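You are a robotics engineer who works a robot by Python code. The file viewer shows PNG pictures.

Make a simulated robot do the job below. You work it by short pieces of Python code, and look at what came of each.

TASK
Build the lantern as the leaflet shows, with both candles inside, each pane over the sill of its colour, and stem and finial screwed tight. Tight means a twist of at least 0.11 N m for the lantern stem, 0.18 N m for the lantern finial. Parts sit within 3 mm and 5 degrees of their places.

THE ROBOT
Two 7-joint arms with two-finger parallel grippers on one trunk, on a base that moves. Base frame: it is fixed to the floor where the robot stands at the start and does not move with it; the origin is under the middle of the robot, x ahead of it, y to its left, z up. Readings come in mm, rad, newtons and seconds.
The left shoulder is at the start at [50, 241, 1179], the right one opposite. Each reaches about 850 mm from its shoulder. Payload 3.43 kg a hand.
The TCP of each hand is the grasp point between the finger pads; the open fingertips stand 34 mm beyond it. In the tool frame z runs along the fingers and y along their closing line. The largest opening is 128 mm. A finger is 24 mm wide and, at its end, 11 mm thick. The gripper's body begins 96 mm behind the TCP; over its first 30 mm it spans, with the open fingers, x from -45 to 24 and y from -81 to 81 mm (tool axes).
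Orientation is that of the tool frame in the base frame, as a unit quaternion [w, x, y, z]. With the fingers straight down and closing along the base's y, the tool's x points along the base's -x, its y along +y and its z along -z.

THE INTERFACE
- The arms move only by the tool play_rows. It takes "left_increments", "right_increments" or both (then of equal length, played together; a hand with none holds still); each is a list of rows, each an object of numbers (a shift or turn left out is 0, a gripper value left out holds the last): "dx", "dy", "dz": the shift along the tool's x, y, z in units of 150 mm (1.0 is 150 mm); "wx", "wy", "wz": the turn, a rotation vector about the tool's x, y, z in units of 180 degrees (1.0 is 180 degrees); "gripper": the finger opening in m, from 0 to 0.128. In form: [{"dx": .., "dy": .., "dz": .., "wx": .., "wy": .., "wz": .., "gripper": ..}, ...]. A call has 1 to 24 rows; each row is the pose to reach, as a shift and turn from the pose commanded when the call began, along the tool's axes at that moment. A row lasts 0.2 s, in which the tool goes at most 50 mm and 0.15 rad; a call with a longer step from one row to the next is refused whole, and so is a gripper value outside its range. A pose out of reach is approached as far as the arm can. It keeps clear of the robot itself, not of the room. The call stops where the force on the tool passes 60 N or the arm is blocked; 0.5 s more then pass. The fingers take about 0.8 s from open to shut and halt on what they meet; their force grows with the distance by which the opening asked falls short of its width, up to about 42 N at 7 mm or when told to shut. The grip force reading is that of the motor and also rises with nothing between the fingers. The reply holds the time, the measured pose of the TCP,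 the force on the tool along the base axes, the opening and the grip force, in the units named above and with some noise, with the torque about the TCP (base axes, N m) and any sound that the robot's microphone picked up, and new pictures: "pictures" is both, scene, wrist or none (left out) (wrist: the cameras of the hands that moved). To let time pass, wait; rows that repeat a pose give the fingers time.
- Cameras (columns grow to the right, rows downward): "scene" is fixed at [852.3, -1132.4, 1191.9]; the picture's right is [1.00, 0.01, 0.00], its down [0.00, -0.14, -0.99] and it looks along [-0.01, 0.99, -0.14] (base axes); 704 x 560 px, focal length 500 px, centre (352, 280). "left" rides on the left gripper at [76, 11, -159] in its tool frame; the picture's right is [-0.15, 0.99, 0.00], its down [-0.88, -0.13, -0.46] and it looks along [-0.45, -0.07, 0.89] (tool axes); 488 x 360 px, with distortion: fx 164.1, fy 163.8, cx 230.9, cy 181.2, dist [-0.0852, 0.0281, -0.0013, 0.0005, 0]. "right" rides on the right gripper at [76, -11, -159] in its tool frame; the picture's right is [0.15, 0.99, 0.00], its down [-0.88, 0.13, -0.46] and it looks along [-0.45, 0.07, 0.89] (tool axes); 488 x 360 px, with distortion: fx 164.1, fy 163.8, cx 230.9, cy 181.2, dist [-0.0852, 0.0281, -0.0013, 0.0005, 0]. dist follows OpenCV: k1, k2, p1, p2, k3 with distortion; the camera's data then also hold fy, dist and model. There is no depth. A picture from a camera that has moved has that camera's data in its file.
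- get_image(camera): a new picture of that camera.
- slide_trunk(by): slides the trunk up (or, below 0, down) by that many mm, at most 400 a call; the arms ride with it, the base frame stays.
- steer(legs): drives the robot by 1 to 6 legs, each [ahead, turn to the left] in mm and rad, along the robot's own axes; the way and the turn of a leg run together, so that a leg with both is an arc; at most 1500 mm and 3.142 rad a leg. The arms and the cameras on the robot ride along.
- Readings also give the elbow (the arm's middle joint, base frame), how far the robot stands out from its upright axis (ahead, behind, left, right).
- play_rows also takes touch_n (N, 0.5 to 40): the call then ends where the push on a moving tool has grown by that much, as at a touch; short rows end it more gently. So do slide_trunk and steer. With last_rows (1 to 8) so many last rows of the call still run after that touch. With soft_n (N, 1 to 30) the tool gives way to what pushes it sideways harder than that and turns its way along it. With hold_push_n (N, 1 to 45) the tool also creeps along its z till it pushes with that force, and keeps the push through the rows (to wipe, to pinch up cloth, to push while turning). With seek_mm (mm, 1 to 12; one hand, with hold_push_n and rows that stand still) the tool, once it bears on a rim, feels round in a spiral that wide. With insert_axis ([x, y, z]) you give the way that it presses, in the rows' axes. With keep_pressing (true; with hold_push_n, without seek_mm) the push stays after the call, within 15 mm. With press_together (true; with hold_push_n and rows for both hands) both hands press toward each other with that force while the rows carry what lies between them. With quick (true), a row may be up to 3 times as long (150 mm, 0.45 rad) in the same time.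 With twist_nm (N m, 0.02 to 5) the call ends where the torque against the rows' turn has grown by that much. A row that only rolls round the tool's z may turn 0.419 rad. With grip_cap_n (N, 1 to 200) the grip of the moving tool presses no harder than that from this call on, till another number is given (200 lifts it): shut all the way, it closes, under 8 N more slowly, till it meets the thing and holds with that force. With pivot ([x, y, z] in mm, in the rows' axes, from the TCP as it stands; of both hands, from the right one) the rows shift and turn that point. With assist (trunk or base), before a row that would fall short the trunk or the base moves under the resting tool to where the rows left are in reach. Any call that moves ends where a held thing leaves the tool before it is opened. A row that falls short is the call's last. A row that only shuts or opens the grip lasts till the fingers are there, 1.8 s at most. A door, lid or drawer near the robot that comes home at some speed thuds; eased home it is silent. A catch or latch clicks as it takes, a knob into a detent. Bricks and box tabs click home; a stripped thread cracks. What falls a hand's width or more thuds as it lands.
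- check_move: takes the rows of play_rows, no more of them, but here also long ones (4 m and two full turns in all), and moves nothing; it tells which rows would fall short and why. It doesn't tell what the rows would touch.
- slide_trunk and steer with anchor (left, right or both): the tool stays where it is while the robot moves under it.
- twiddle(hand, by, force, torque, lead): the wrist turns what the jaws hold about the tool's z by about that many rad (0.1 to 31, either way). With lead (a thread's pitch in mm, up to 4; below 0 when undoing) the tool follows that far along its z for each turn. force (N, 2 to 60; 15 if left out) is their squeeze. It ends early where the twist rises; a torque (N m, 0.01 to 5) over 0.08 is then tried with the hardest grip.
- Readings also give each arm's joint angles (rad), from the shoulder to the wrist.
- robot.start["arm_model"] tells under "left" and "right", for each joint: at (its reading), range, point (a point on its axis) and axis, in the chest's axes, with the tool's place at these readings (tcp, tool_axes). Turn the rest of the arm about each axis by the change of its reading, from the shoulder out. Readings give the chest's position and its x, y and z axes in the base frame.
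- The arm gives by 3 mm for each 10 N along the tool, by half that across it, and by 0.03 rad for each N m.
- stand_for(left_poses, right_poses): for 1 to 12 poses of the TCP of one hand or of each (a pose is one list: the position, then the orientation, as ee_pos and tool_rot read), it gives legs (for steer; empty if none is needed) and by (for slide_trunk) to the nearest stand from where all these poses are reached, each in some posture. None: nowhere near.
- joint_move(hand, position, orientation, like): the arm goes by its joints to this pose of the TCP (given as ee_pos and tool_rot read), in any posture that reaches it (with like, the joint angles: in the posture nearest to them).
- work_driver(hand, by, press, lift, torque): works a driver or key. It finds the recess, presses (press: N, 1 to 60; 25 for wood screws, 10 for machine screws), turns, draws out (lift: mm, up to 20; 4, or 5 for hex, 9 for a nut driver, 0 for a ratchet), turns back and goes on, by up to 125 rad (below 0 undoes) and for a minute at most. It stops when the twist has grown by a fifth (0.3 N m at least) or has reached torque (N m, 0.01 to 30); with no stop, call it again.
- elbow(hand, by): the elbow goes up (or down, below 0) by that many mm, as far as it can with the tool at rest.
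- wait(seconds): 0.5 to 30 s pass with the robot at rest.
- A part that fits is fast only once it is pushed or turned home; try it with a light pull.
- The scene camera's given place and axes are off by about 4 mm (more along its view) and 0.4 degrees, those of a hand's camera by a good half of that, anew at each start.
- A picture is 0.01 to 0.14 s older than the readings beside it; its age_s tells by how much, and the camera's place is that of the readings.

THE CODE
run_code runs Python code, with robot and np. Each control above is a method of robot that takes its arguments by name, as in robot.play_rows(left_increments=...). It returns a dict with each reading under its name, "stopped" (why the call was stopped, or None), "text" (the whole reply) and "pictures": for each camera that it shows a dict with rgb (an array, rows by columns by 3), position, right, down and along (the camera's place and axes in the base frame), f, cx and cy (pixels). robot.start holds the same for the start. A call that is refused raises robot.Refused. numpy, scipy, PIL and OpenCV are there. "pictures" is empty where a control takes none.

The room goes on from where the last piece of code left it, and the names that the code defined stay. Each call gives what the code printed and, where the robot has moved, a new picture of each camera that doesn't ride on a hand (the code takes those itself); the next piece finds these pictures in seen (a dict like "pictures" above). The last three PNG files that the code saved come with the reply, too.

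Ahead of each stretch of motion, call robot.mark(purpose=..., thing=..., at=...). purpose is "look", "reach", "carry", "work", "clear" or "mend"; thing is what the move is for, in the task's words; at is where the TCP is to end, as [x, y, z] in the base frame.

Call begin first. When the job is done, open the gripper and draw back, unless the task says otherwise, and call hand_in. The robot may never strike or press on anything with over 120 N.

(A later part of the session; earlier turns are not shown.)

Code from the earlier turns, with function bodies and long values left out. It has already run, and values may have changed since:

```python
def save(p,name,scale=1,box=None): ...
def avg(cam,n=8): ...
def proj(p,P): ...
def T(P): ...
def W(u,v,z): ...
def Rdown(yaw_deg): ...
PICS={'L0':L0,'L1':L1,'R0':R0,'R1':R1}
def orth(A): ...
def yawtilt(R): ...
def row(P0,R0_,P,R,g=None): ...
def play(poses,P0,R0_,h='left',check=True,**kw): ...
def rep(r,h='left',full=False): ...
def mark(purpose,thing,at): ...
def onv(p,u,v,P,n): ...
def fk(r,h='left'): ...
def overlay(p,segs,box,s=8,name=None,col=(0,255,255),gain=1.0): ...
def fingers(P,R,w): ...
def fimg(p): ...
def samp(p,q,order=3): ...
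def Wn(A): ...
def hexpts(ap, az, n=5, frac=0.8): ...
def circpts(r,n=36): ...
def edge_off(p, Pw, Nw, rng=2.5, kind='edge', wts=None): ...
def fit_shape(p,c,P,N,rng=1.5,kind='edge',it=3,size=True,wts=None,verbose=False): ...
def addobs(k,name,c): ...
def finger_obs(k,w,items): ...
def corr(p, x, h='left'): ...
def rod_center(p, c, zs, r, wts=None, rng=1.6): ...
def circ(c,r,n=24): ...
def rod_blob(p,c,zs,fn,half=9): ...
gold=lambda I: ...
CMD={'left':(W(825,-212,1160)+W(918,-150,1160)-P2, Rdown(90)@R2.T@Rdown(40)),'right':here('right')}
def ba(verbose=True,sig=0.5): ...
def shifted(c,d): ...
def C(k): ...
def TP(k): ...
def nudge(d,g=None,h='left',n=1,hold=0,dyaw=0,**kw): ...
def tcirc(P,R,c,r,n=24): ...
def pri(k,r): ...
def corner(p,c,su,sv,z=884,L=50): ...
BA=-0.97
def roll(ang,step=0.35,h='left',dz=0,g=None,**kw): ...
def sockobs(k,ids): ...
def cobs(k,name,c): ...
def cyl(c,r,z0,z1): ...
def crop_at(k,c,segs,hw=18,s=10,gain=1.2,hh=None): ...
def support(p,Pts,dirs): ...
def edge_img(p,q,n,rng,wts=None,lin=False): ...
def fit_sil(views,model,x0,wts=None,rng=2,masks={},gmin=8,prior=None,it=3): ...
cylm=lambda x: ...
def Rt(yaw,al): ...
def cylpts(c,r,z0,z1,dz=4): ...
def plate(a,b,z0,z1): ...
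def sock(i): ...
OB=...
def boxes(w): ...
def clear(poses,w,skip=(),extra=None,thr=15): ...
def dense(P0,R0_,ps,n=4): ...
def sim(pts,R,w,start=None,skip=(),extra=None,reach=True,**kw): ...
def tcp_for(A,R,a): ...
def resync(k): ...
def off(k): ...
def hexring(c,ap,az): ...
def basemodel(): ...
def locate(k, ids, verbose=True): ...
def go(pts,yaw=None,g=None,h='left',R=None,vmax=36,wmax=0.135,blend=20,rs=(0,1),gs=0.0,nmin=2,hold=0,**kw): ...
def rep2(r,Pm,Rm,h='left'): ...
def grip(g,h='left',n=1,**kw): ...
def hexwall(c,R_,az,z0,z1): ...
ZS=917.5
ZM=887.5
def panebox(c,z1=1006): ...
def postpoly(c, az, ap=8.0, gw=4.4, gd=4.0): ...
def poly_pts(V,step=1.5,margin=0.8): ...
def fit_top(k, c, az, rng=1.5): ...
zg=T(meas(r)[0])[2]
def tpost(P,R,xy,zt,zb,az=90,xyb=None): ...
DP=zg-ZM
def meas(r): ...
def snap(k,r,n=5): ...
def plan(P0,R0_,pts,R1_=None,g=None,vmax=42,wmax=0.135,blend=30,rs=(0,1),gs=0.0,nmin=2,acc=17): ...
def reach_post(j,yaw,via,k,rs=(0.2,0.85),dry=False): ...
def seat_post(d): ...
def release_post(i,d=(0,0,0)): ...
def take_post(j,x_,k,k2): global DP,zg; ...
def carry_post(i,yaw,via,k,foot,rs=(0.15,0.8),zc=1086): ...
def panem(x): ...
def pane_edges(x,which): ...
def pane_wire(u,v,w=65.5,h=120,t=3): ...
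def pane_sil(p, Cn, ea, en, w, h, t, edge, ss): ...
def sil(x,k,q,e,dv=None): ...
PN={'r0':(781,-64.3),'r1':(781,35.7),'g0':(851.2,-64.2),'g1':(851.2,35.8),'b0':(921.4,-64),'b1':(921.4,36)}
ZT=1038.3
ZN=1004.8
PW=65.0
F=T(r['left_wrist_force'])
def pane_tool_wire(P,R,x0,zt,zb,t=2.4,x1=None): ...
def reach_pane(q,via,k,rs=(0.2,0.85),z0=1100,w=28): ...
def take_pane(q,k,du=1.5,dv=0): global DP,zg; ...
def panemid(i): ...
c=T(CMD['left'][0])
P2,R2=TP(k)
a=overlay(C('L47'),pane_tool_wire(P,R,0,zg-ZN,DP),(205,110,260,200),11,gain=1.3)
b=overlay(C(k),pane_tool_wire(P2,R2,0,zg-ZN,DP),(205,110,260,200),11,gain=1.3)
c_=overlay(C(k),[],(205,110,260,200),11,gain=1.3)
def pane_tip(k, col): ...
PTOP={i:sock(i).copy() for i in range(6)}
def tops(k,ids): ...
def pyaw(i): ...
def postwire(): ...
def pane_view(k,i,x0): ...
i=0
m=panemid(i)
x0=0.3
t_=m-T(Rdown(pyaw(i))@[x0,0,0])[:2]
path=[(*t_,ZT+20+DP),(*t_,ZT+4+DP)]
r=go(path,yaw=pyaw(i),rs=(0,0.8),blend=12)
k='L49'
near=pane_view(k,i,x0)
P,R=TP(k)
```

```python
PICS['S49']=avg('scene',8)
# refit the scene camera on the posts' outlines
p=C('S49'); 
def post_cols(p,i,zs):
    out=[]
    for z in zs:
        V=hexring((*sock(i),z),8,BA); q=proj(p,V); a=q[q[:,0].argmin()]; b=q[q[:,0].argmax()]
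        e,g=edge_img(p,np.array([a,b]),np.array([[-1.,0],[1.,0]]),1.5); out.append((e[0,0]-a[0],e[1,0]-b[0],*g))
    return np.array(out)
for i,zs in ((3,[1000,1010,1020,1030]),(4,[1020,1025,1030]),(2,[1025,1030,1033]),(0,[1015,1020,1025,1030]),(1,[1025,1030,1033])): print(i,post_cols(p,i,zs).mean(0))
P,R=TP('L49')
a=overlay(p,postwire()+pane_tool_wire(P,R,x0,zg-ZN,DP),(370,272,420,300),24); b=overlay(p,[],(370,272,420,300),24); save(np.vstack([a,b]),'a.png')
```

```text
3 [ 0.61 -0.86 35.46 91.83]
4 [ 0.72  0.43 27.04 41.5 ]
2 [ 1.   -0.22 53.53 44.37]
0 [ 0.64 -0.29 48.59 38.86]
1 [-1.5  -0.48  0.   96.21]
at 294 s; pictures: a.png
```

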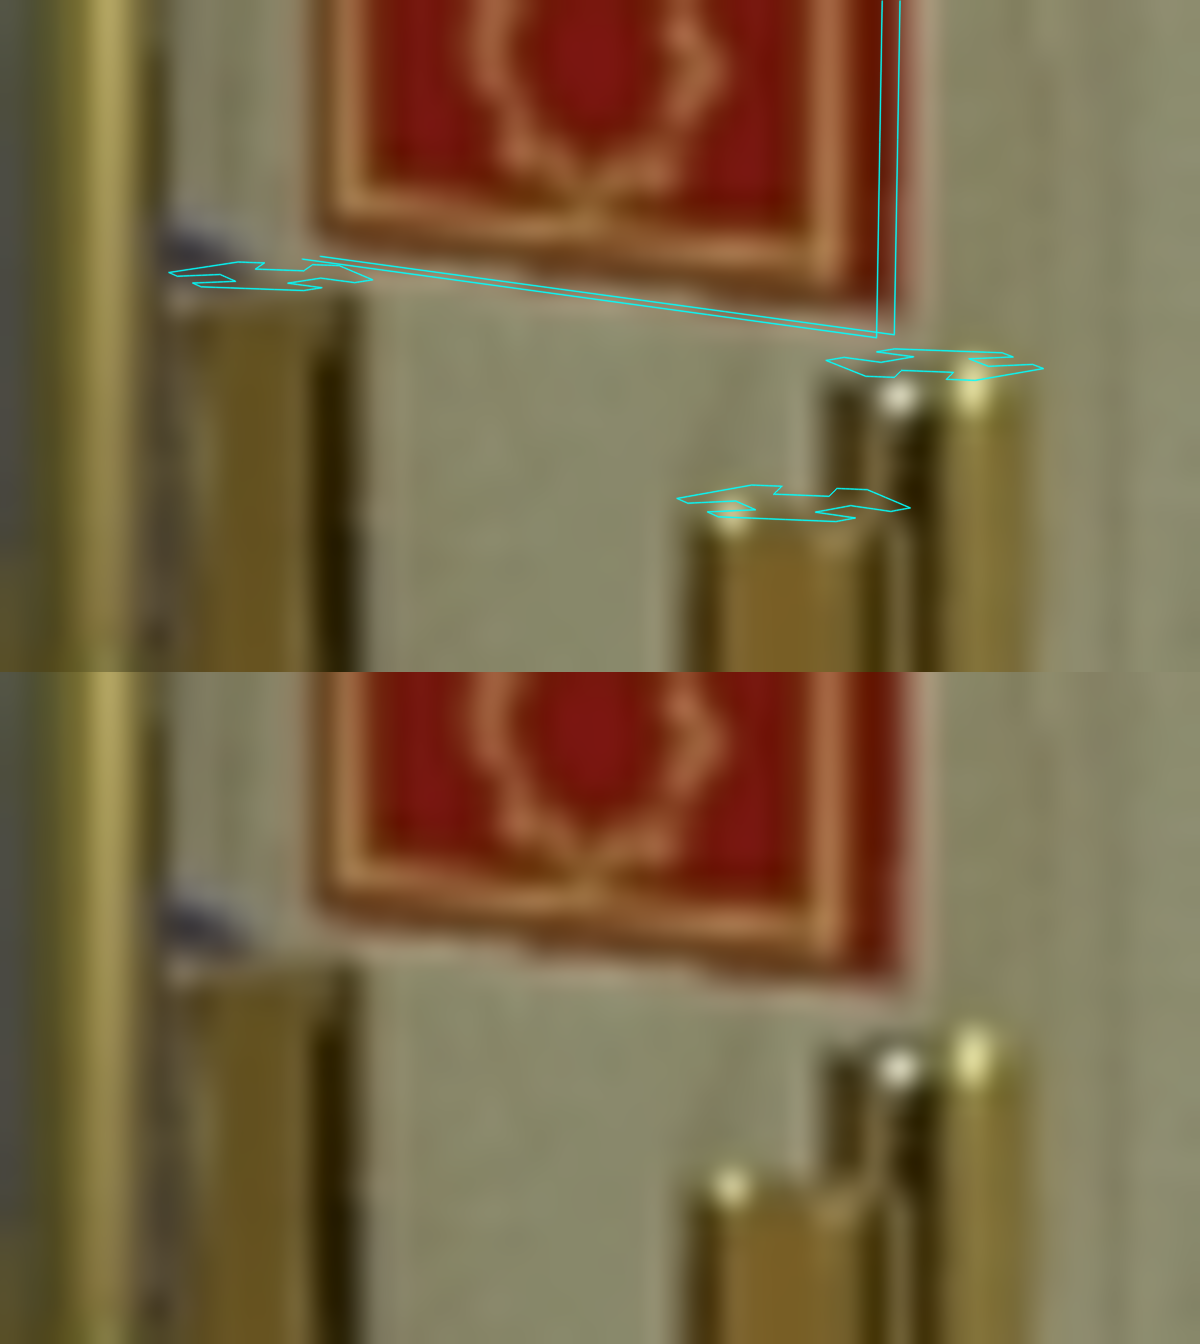

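```python
c=T(CMD['left'][0]); d=[-0.4,-0.5]
r=go([c+[*d,-2],c+[*d,-18]],vmax=2.5,blend=1,touch_n=2.5)
print('pane bottom below post tops',ZT-(T(meas(r)[0])[2]-DP))
PICS['S50']=avg('scene',4); overlay(C('S50'),[],(370,262,420,310),16,'a.png')
```

```text
t=296.4 stop=None
  at=[ 857.95 -363.81 1150.46] cmd=[ 858.29 -364.78 1151.9 ] yaw=118.91 tilt=[-0.02  0.23] F=[-0.49  0.46  0.  ] M=[-0.02 -0.    0.  ] w=2.2 gf=27.1 q=[1.986, 0.463, -1.723, 1.246, -1.232, 1.728, -0.045]
pane bottom below post tops 15.438959721185824
at 296 s; pictures: scene, a.png
```

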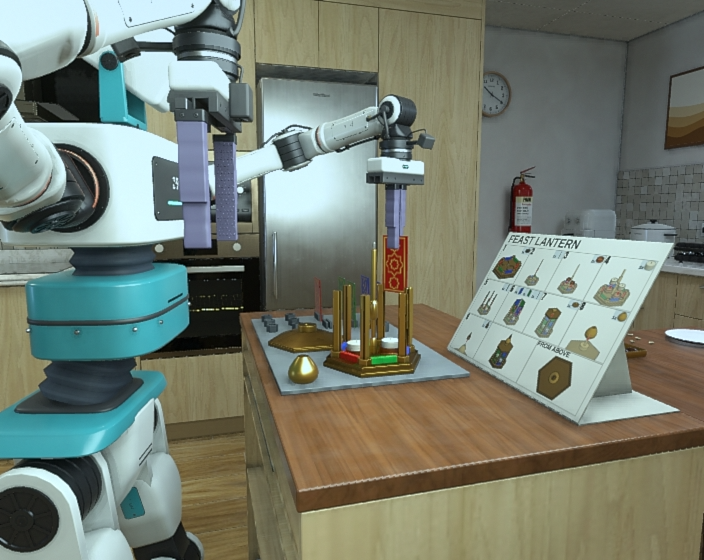

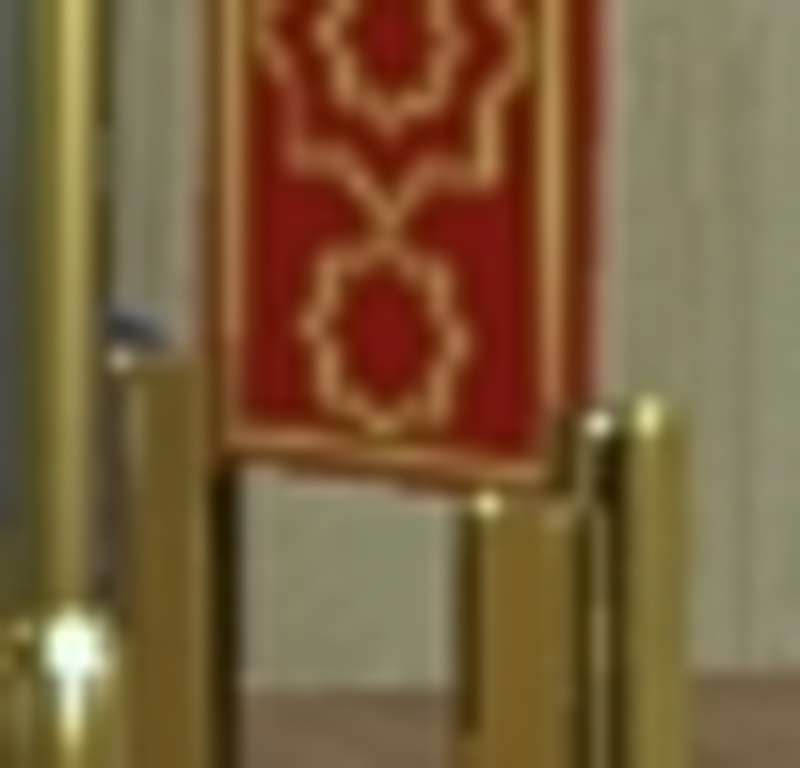

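```python
def slide_pane():
    c=T(CMD['left'][0]); r=go([np.r_[c[:2],ZS+DP-5]],vmax=9,touch_n=5); zb=T(meas(r)[0])[2]-DP; print('pane bottom',round(zb,1)); return r,zb
r,zb=slide_pane()
k='L51'; snap(k,r); save(PICS[k],'a.png',3)
PICS['S51']=avg('scene',4); overlay(C('S51'),[],(330,225,430,375),7,'b.png')
```

```text
t=301.6 stop=stopped in row 13 (left hand): the force on the tool changed by as much as was asked; the comma
  at=[ 857.69 -364.25 1044.83] cmd=[ 858.29 -364.78 1044.75] yaw=118.96 tilt=[-0.03  0.29] F=[ 0.29 -0.09  1.3 ] M=[-0.01 -0.03 -0.02] w=2.2 gf=26.9 q=[1.822, 0.518, -1.775, 1.386, -1.344, 1.539, 0.016]
pane bottom 917.2
at 302 s; pictures: scene, a.png, b.png
```

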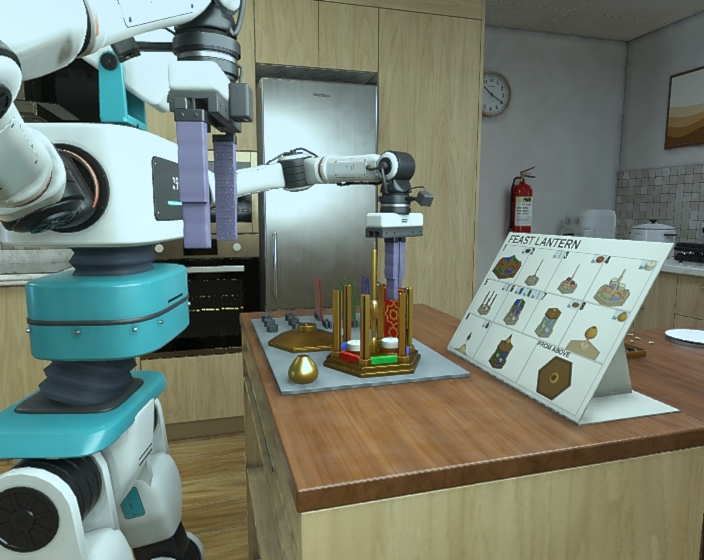

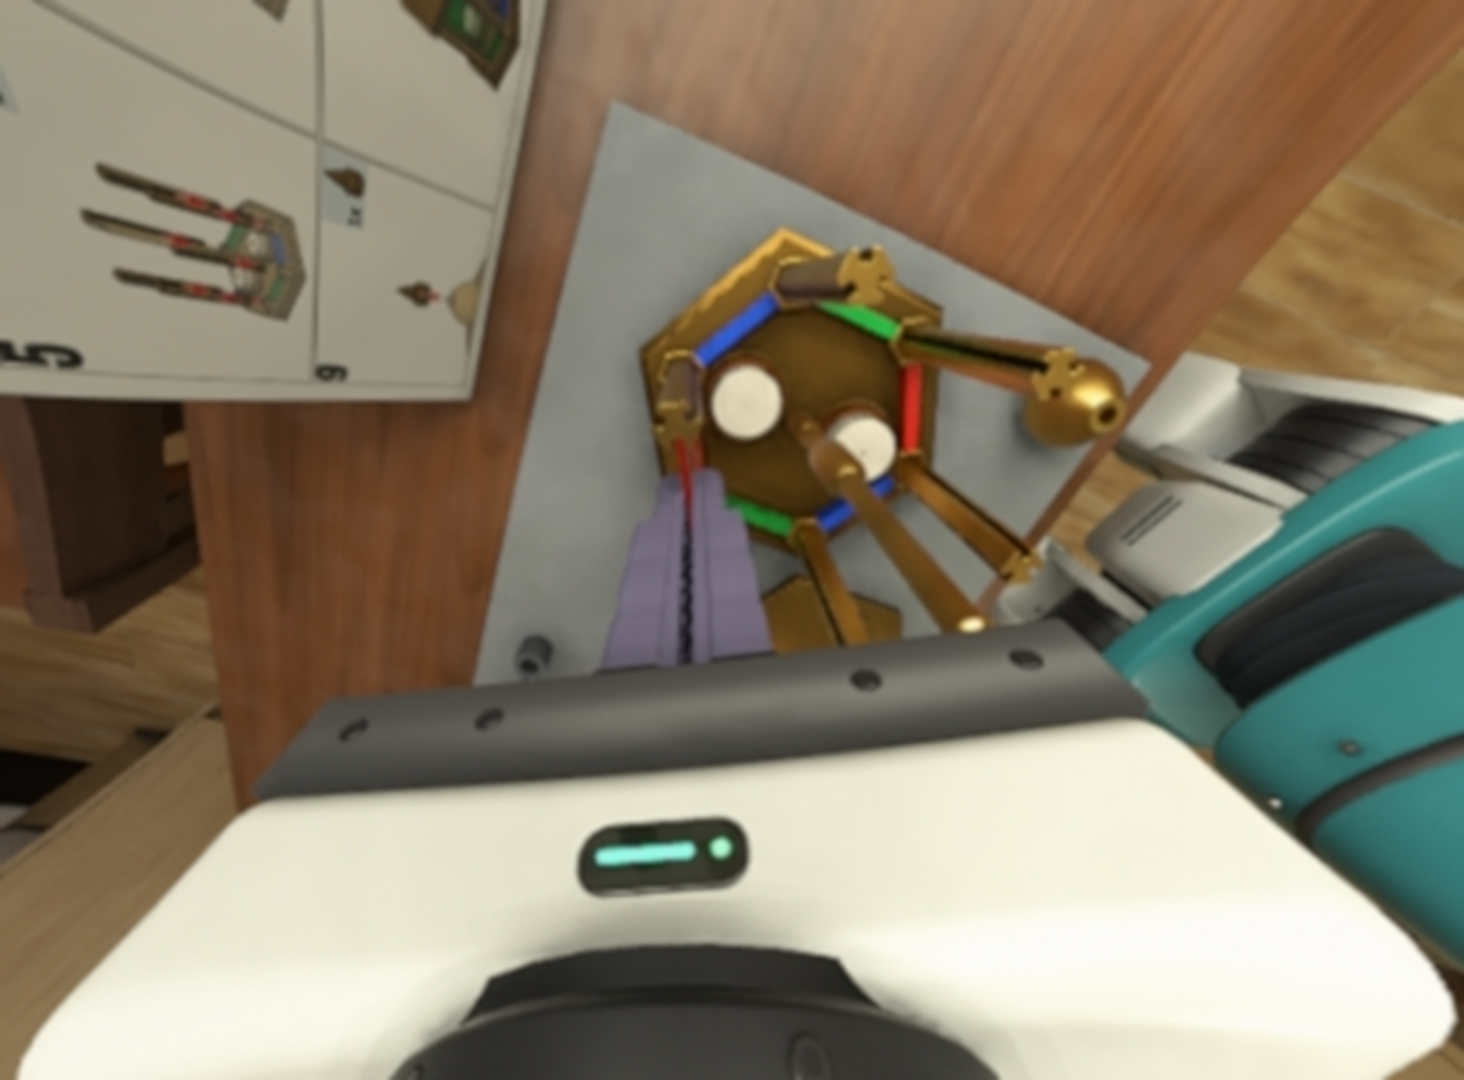

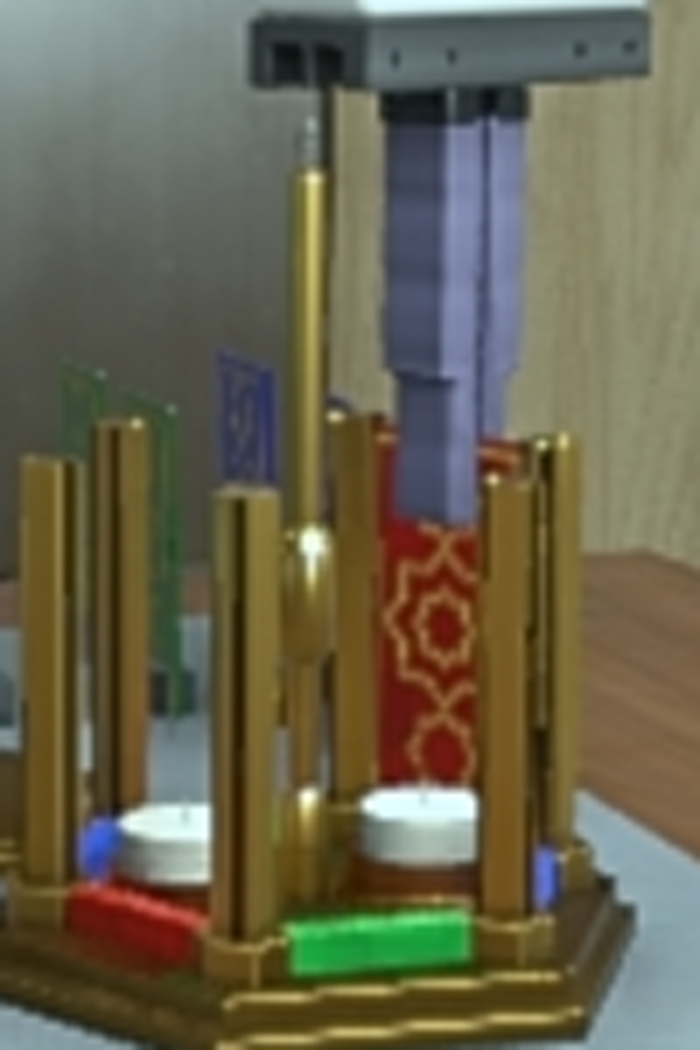

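```python
def release_pane(i):
    mark('clear','pane',(*panemid(i),1100))
    r=nudge((0,0,0),g=16,hold=1,n=1); OB[f'pane{i}']=plate(sock(i),sock(i+1),ZS,ZT-2); return r
def pane_in_holder(q,k):
    p=C(k); col=q[0]
    def f(I):
        I=I/(I.sum(-1,keepdims=True)+20); return {'r':I[...,0]-I[...,1],'g':I[...,1]-(I[...,0]+I[...,2])/2,'b':I[...,2]-(I[...,0]+I[...,1])/2}[col]
    us=np.arange(-7,7.01,0.1); out=[]
    for vs,z in ((np.arange(-22,-4,1.),ZN),(np.arange(-31,-28,0.5),ZM+2)):
        U,V=np.meshgrid(us,vs); I=f(samp(p,proj(p,Wn(np.c_[U.ravel()+PN[q][0],V.ravel()+PN[q][1],np.full(U.size,z)])))).reshape(U.shape).mean(0)
        I=I-np.median(I); pk=I.max(); I=np.clip(I-0.5*pk,0,None); out.append(((I*us).sum()/I.sum(),pk))
    return np.array(out)
def carry_pane(q,i,via,k,tip,rs=(0.35,0.88),lift=110):
    x0=tip[0]-PW/2; y0=tip[1]; m=panemid(i); yw=pyaw(i); t_=m-T(Rdown(yw)@[x0,y0*0.7,0])[:2]; zc=ZT+19+DP
    c=T(CMD['left'][0]); path=[c+[0,0,lift]]+[(*v,zc) for v in via]+[(*t_,zc),(*t_,ZT+4+DP)]
    kw=dict(rs=rs,blend=[60]+[45]*len(via)+[10],vmax=42)
    sim(path,Rdown(yw),2.4,extra={'pane':([-33,-1.5,10],[33,1.5,DP])},**kw)
    mark('carry',{'r':'red','g':'green','b':'blue'}[q[0]]+' pane',(*m,ZS+DP))
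    r=go(path,yaw=yw,**kw)
    snap(k,r); near=pane_view(k,i,x0); D=tops(k,[j for j in range(6) if j==near or j not in (i,(i+1)%6)]); P,R=TP(k)
    e=T(P+R@[x0,y0,DP])[:2]-m; Pc,Rc=CMD['left']; print('near',near,'pane foot by pose',e,'by command',T(Pc+Rc@[x0,y0,DP])[:2]-m,'median post shift',np.median(list(D.values()),0))
    PICS['S'+k[1:]]=avg('scene',6); crop_at('S'+k[1:],(*m,ZT),[],1); save(crop_at('S'+k[1:],(*m,ZT+4),postwire()+pane_tool_wire(P,R,x0,zg-ZN,DP),hw=28,hh=12,s=20,gain=1.1),'b.png')
    return e,D
r=release_pane(0)
r=reach_pane('b0',[],'L52',w=16); hp_=pane_in_holder('b0','L52'); print(hp_, pane_in_holder('r0','L46'))
```

```text
t=302.4 stop=None
  at=[ 857.68 -364.04 1044.67] cmd=[ 858.29 -364.78 1044.75] yaw=118.95 tilt=[-0.03  0.3 ] F=[-0.18 -0.26 -0.2 ] M=[-0.01  0.02  0.  ] w=15.9 gf=0.0 q=[1.822, 0.518, -1.777, 1.386, -1.344, 1.539, 0.016]
14 rows every row is in reach {'stem': (12.8, 'body', 0), 'pane0': (7.4, 'tip-1', 0), 'b0': (14.8, 'tip1', 55)}
t=305.6 stop=None
  at=[ 921.23  -62.49 1052.05] cmd=[ 921.4  -64.  1052. ] yaw=90.18 tilt=[-0.15  0.17] F=[ 0.86 -0.26 -0.5 ] M=[ 0.02  0.01 -0.01] w=17.8 gf=0.0 q=[1.822, 1.012, -1.758, 1.145, -1.463, 1.651, -1.201]
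[[-1.46  0.2 ]
 [ 2.13  0.04]] [[-1.06  0.26]
 [ 2.69  0.05]]
at 306 s; pictures: scene, a.png
```

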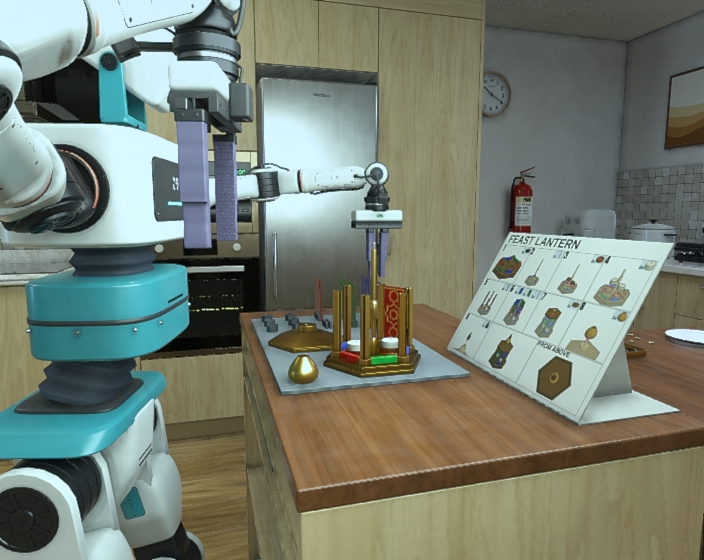

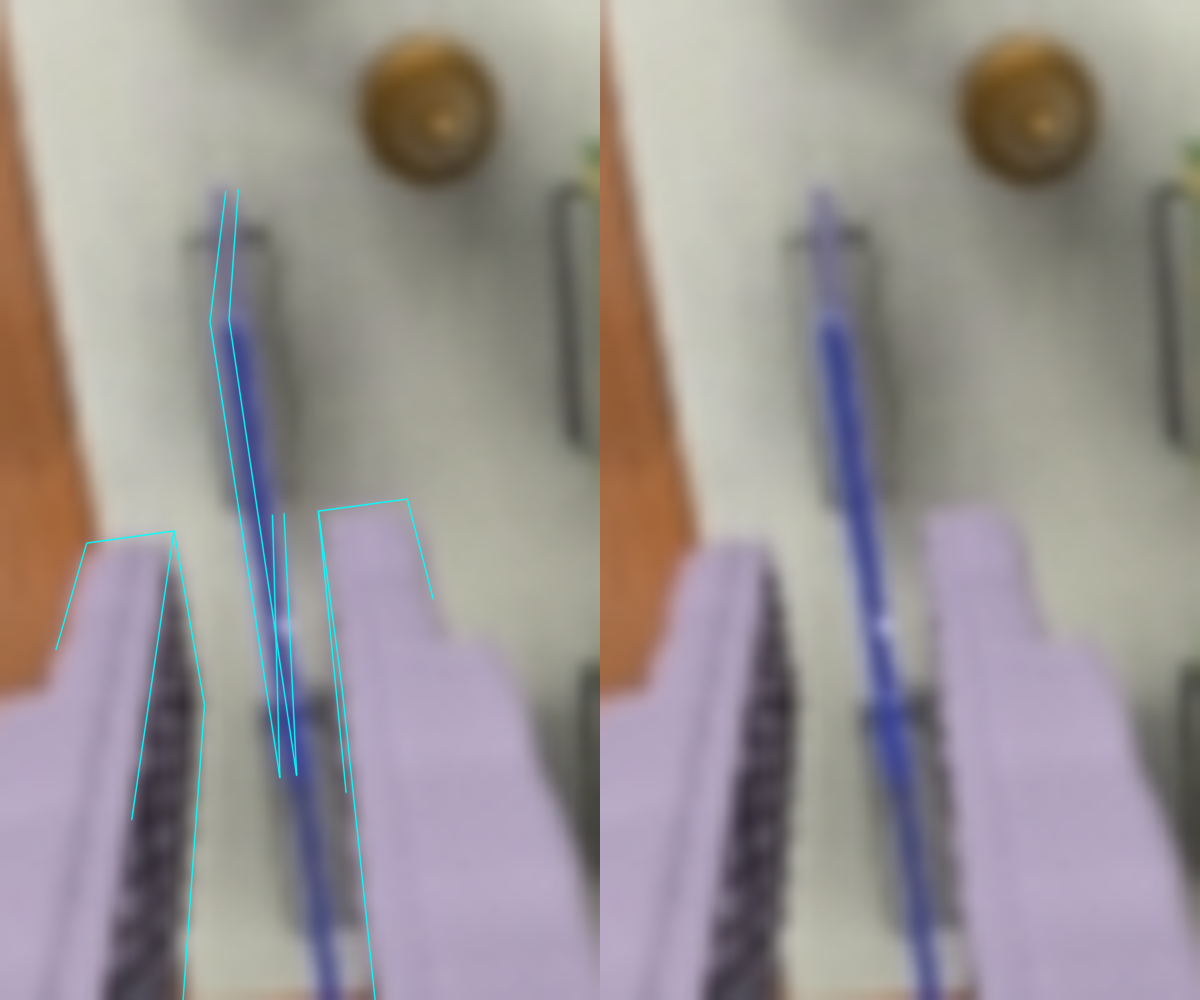

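```python
r=take_pane('b0','L52',du=1.5,dv=0.3); k='L53'; snap(k,r); tip=pane_tip(k,'b'); print(tip)
P,R=TP(k); overlay(C(k),pane_tool_wire(P,R,tip[0]-PW/2,zg-ZN,DP),(210,115,250,165),12,'c.png',gain=1.3)
if 1<r['left_grip_width']<4 and abs(tip[0]-32.5)<2.5 and abs(tip[1])<2: e,D=carry_pane('b0',5,[(895,-200)],'L54',tip)
```

```text
t=306.6 stop=None
  at=[ 922.59  -64.24 1015.37] cmd=[ 923.    -64.61 1014.77] yaw=90.33 tilt=[-0.08  0.08] F=[-0.74  0.33  0.4 ] M=[-0.    0.03 -0.05] w=17.8 gf=0.2 q=[1.77, 1.018, -1.799, 1.166, -1.454, 1.56, -1.19]
t=307.8 stop=None
  at=[ 922.42  -63.98 1015.65] cmd=[ 923.    -64.61 1014.77] yaw=90.02 tilt=[0.17 0.13] F=[ 1.79  0.4  -0.1 ] M=[ 0.01 -0.23 -0.02] w=1.9 gf=26.2 q=[1.772, 1.021, -1.799, 1.171, -1.456, 1.557, -1.192]
(np.float64(33.40000000000022), np.float64(-0.9684728183384007), np.float64(0.06792949673074641))
15 rows every row is in reach {'set5': (2.8, 'pane', 59), 'set0': (2.8, 'pane', 59), 'pane0': (7.0, 'pane', 59)}
t=311.2 stop=None
  at=[ 857.5  -428.9  1169.61] cmd=[ 857.62 -428.36 1170.45] yaw=59.04 tilt=[-0.34 -0.02] F=[-0.37 -0.2   0.  ] M=[ 0.06 -0.02 -0.04] w=1.9 gf=26.5 q=[1.943, 0.255, -1.614, 1.025, -1.279, 1.803, -1.073]
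  post 1 [ 1.75 -2.07] -7.4 0.64
  post 2 [0.32 0.09] 1.8 0.86
  post 3 [ 0.82 -0.27] 2.2 0.78
  post 4 [ 0.74 -0.51] 0.1 0.8
  post 5 [-0.34 -0.17] 3.8 0.68
near 5 pane foot by pose [-0.63 -0.73] by command [ 0.25 -0.15] median post shift [ 0.74 -0.27]
at 311 s; pictures: scene, c.png, a.png, b.png
```

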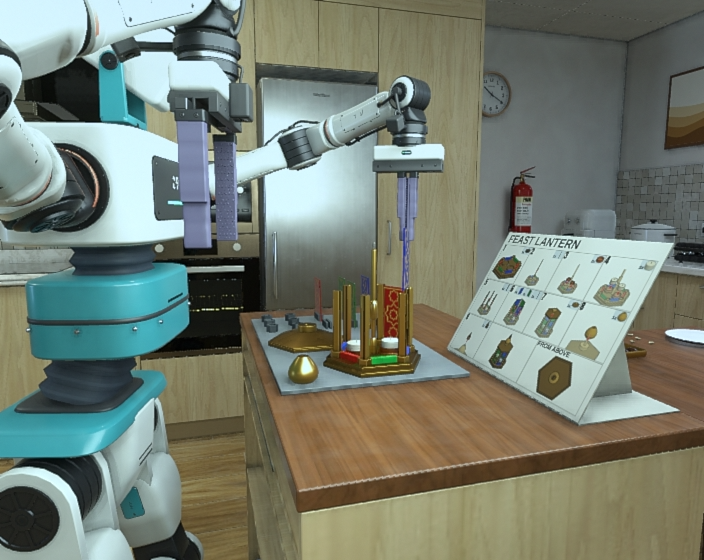

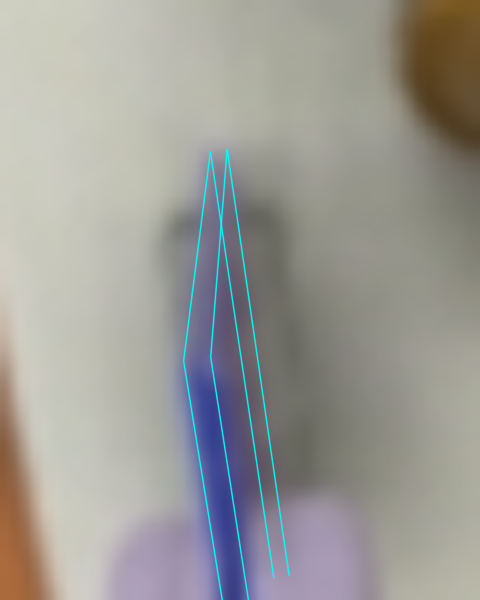

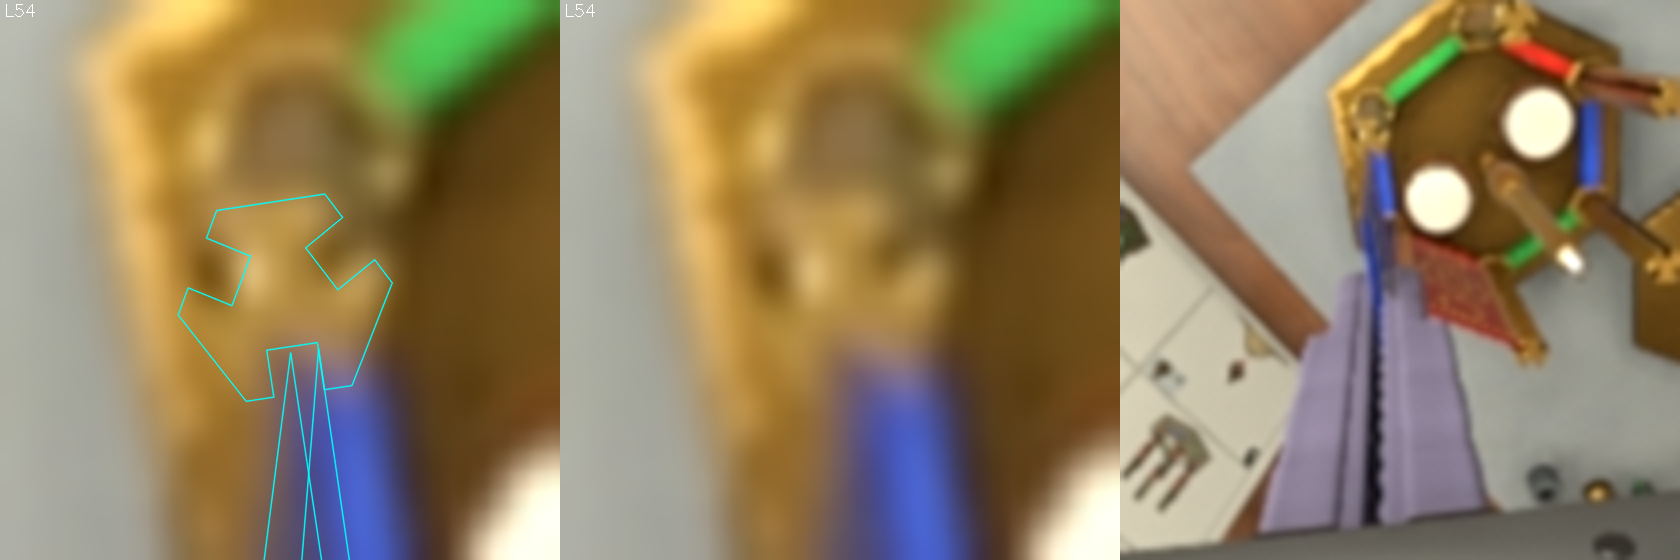

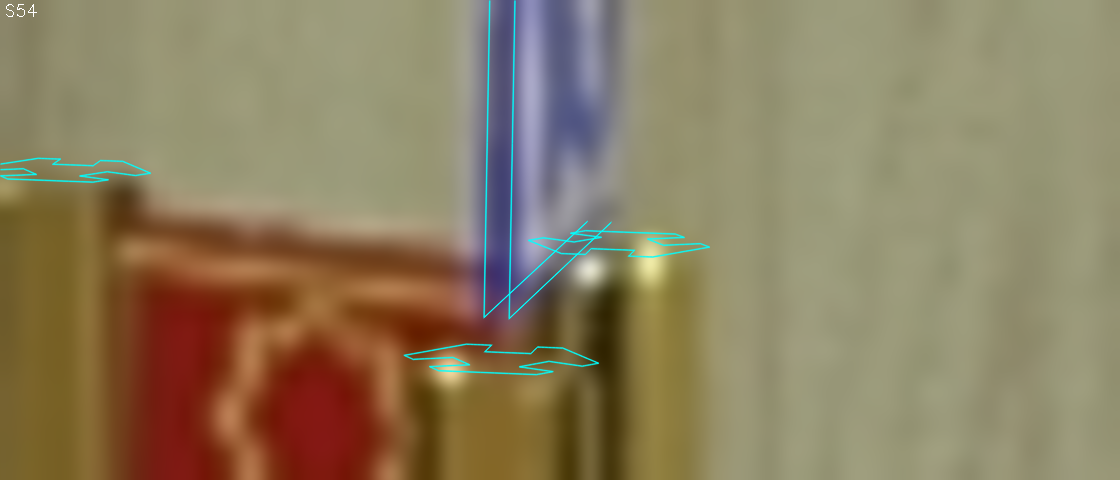

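```python
def enter_pane(d):
    c=T(CMD['left'][0]); r=go([c+[*d,-2],c+[*d,-16]],vmax=2.5,blend=1,touch_n=2.5)
    dep=ZT-(T(meas(r)[0])[2]-DP); print('below post tops',round(dep,1)); return r,dep
r,dep=enter_pane([0.7,-0.1])
if r['stopped'] is None and dep>8: r,zb=slide_pane()
PICS['S55']=avg('scene',4); overlay(C('S55'),[],(330,225,430,375),7,'b.png')
```

```text
t=312.5 stop=stopped in row 4 (left hand): the force on the tool changed by as much as was asked; the comman
  at=[ 858.01 -428.4  1164.6 ] cmd=[ 858.32 -428.46 1164.6 ] yaw=59.05 tilt=[-0.48 -0.06] F=[0.57 0.14 0.9 ] M=[-0.02  0.01  0.  ] w=1.9 gf=26.2 q=[1.936, 0.258, -1.616, 1.031, -1.283, 1.794, -1.072]
below post tops 1.9
at 313 s; pictures: scene, b.png
```

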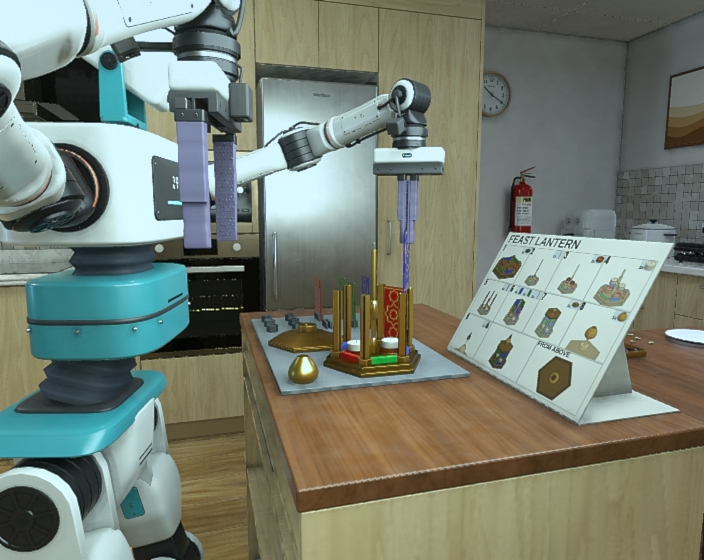

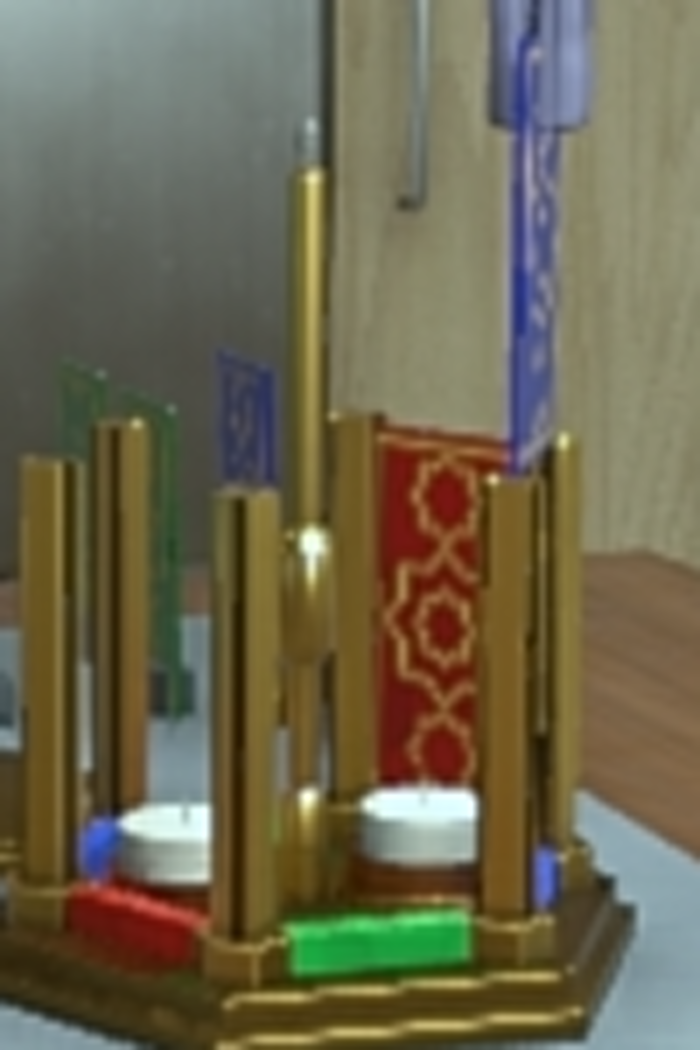

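```python
k='L55'; snap(k,r,10); near=pane_view(k,5,0.5); D=tops(k,[1,2,3,4,5]); P,R=TP(k); print(T(P+R@[0.5,-0.6,DP])[:2]-panemid(5))
PICS['S55']=avg('scene',12); m=panemid(5)
save(np.vstack([crop_at('S55',(*m,ZT+4),postwire()+pane_tool_wire(P,R,0.5,zg-ZN,DP),hw=16,hh=10,s=32,gain=1.1),crop_at('S55',(*m,ZT+4),[],hw=16,hh=10,s=32,gain=1.1)]),'b.png')
```

```text
post 1 [ 0.49 -0.57] 0.1 0.63
  post 2 [-0.09  0.3 ] -1.0 0.8
  post 3 [0.1  0.29] 2.2 0.72
  post 4 [0.26 0.39] -0.6 0.78
  post 5 [-0.67  0.15] 2.1 0.69
[-0.55  0.21]
at 313 s; pictures: a.png, b.png
```

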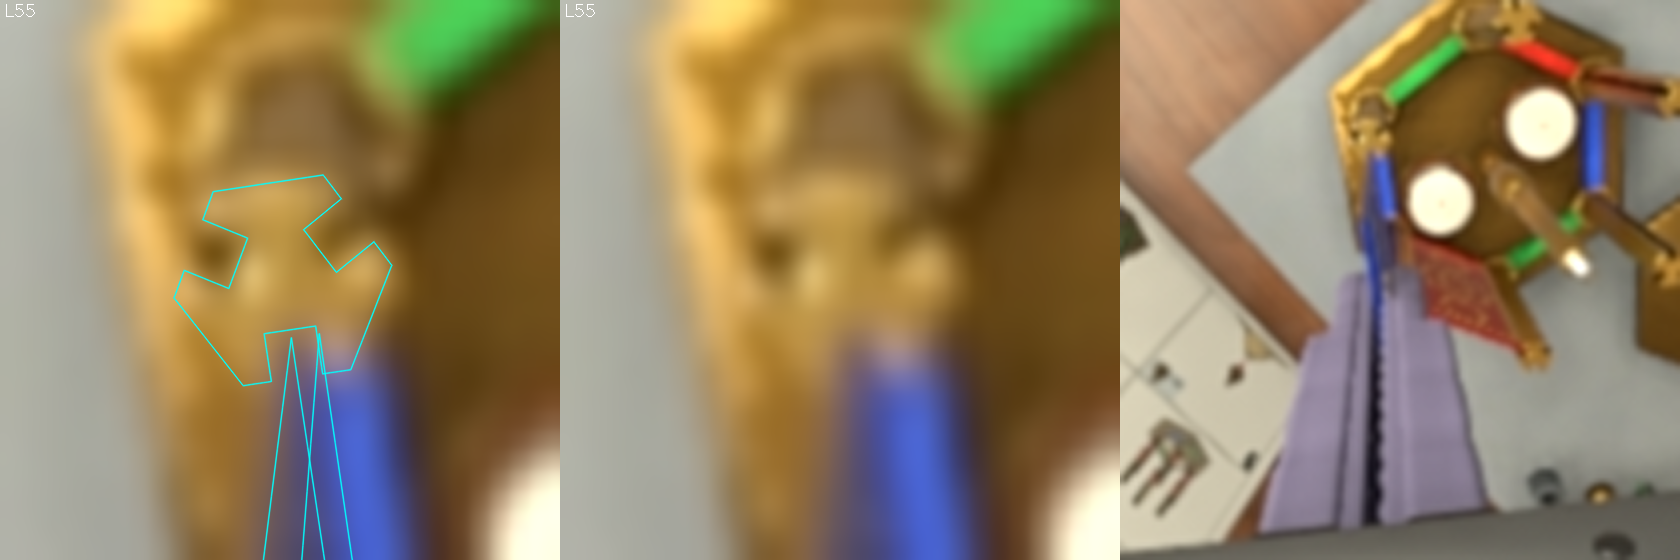

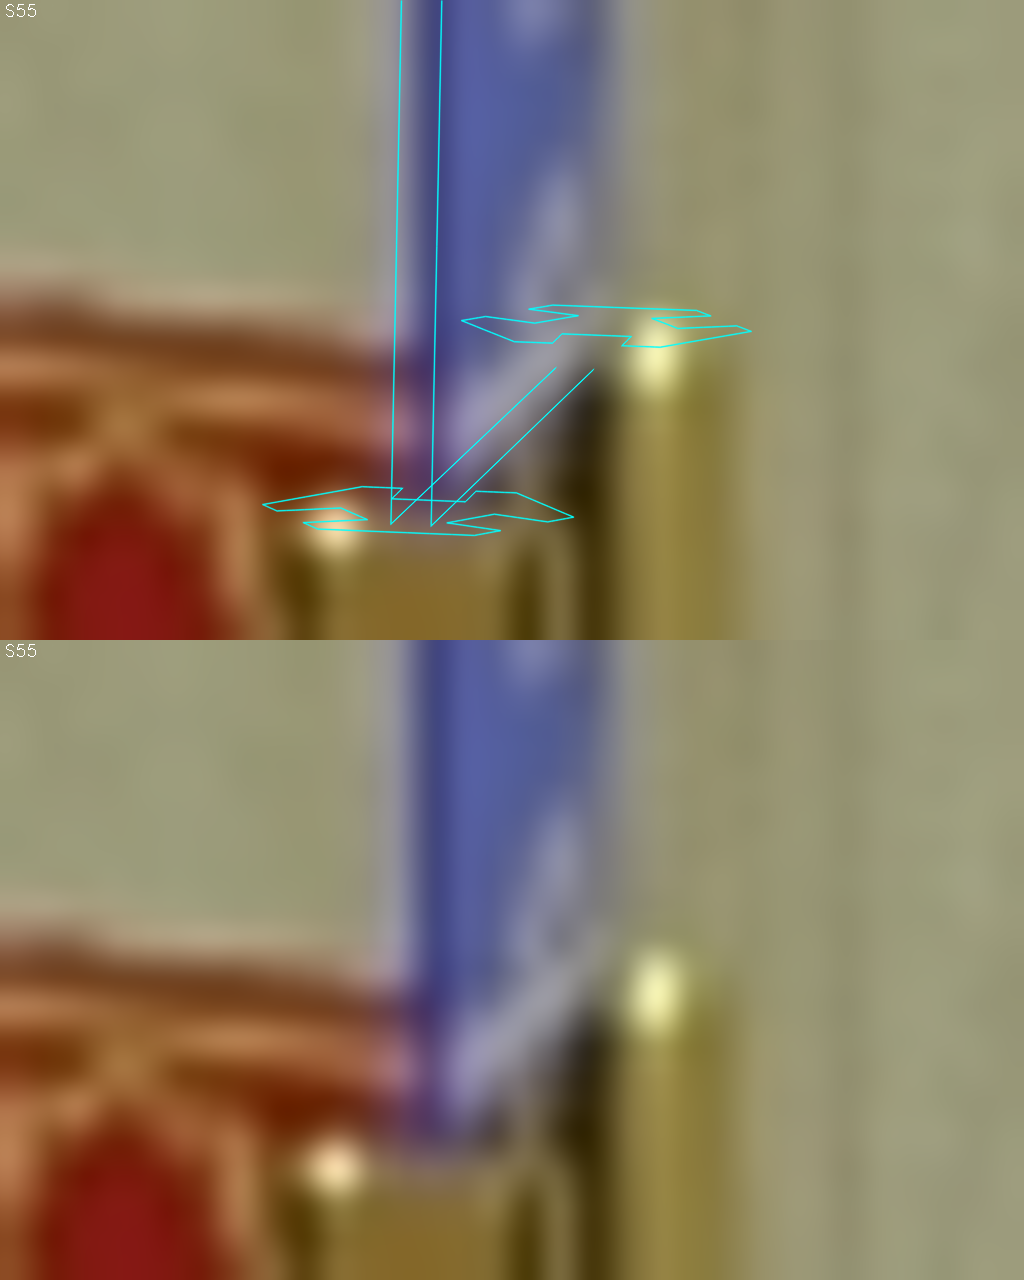

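```python
r=nudge((0,0,-2.5),vmax=1.3,hold=4)
P,R=meas(r); print('tool F',R.T@np.array(r['left_wrist_force']),'tool M',R.T@np.array(r['left_ft_torque']))
```

```text
t=313.8 stop=None
  at=[ 858.23 -428.1  1165.36] cmd=[ 858.32 -428.46 1162.1 ] yaw=59.12 tilt=[-0.21 -0.04] F=[0.32 0.01 3.4 ] M=[-0.12  0.08  0.02] w=1.9 gf=26.2 q=[1.936, 0.262, -1.614, 1.037, -1.285, 1.792, -1.07]
tool F [-0.16 -0.26 -3.4 ] tool M [-0.    0.15 -0.02]
at 314 s; pictures: scene
```

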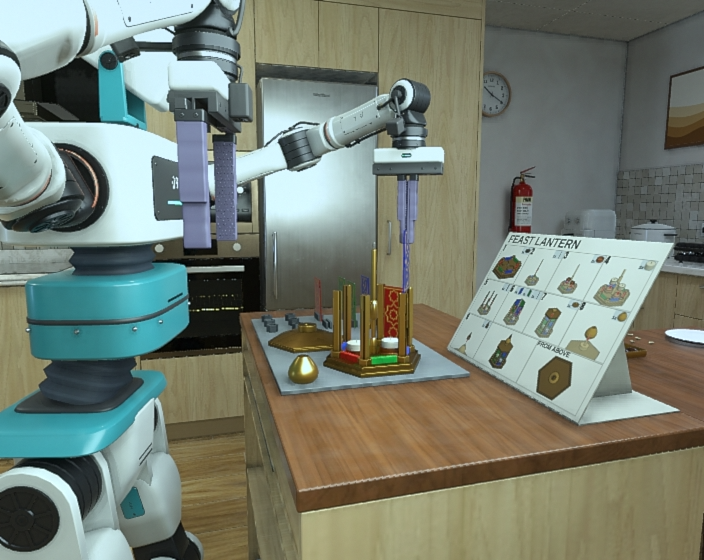

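```python
mark('mend','blue pane',(*panemid(5),ZS+DP))
c=T(CMD['left'][0]); R=CMD['left'][1]; d=T(R@[-1.1,-0.25,0])[:2]; print(d)
r=go([c+[0,0,4.5],c+[*d,4.8]],vmax=3,blend=0.5,nmin=3)
c=T(CMD['left'][0]); r=go([c+[0,0,-14]],vmax=2.5,touch_n=2.5); dep=ZT-(T(meas(r)[0])[2]-DP); print(dep)
if r['stopped'] is None and dep>8:
    mark('carry','blue pane',(*panemid(5),ZS+DP)); r,zb=slide_pane()
PICS['S56']=avg('scene',4); overlay(C('S56'),[],(330,225,430,375),7,'b.png')
```

```text
[0.78 0.81]
t=314.9 stop=None
  at=[ 859.35 -426.79 1166.61] cmd=[ 859.1  -427.65 1166.9 ] yaw=59.09 tilt=[-0.3   0.34] F=[ 0.35 -0.21 -0.2 ] M=[-0.02  0.03  0.  ] w=1.9 gf=26.2 q=[1.939, 0.257, -1.616, 1.026, -1.286, 1.801, -1.077]
t=315.9 stop=stopped in row 3 (left hand): the force on the tool changed by as much as was asked; the comman
  at=[ 858.73 -427.43 1165.32] cmd=[ 859.1  -427.65 1165.32] yaw=59.05 tilt=[-0.21  0.17] F=[-0.51  0.05  0.  ] M=[ 0.    0.   -0.02] w=1.9 gf=25.5 q=[1.936, 0.258, -1.616, 1.031, -1.288, 1.798, -1.073]
1.1350876475050882
at 316 s; pictures: scene, b.png
```

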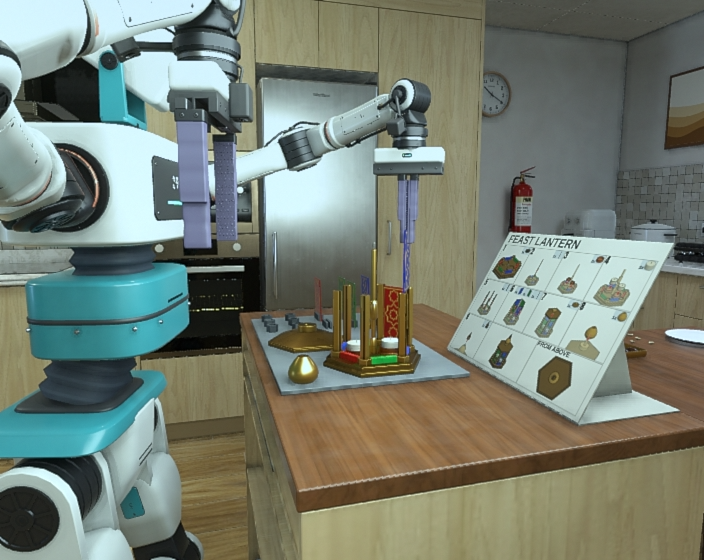

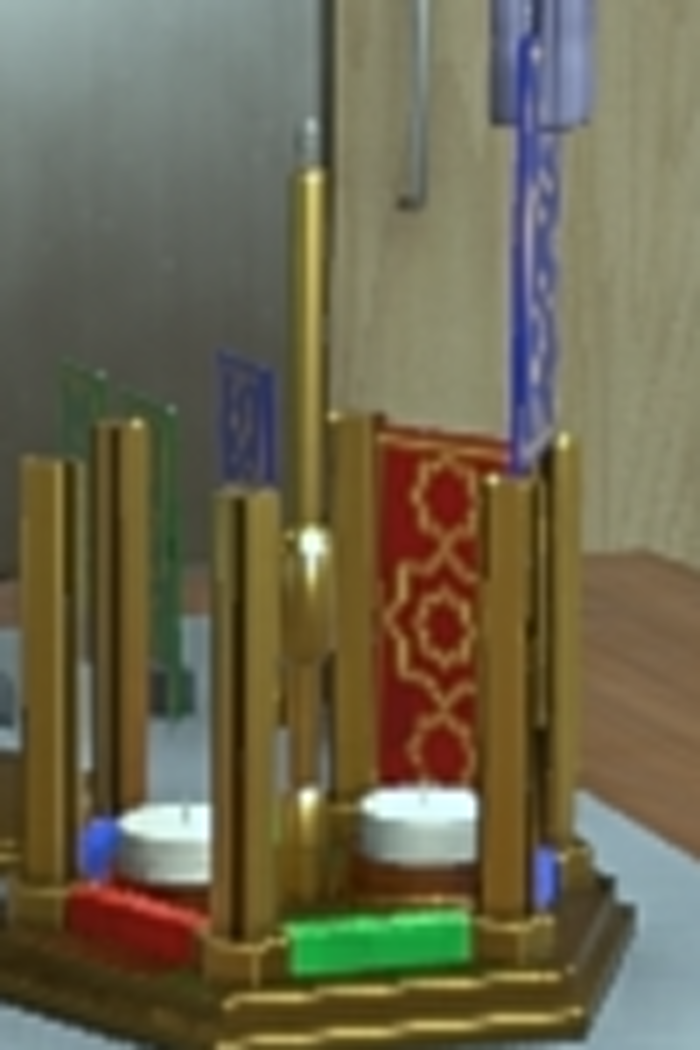

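```python
def which_end():
    r=nudge((0,0,-2.5),vmax=1.3,hold=4); P,R=meas(r); F=R.T@np.array(r['left_wrist_force']); M=R.T@np.array(r['left_ft_torque'])
    print('tool F',F,'tool M',M,'bearing x',round((M[1]-DP/1000*F[0])/max(0.5,-F[2]+0.3)*1000,0)); return r
r=which_end()
k='L56'; snap(k,r,10); near=pane_view(k,5,0.5); D=tops(k,[1,2,3,4,5]); P,R=TP(k); print(T(P+R@[0.5,-0.6,DP])[:2]-panemid(5))
PICS['S56']=avg('scene',12); m=panemid(5)
save(np.vstack([crop_at('S56',(*m,ZT+4),postwire()+pane_tool_wire(P,R,0.5,zg-ZN,DP),hw=16,hh=10,s=32,gain=1.1),crop_at('S56',(*m,ZT+4),[],hw=16,hh=10,s=32,gain=1.1)]),'b.png')
```

```text
t=317.2 stop=None
  at=[ 859.08 -427.53 1164.99] cmd=[ 859.1  -427.65 1162.82] yaw=59.05 tilt=[-0.02  0.37] F=[-0.04  0.22  3.9 ] M=[ 0.09 -0.07  0.02] w=1.9 gf=26.1 q=[1.936, 0.258, -1.618, 1.033, -1.29, 1.796, -1.072]
tool F [-0.19  0.16 -3.9 ] tool M [ 0.01 -0.12 -0.02] bearing x -22.0
  post 1 [ 1.62 -1.03] -8.8 0.69
  post 2 [0.39 0.64] 0.1 0.8
  post 3 [ 1.03 -0.32] 4.2 0.66
  post 4 [1.01 0.34] -4.2 0.78
  post 5 [ 0.01 -0.07] 1.8 0.7
[1.56 2.04]
at 317 s; pictures: scene, a.png, b.png
```

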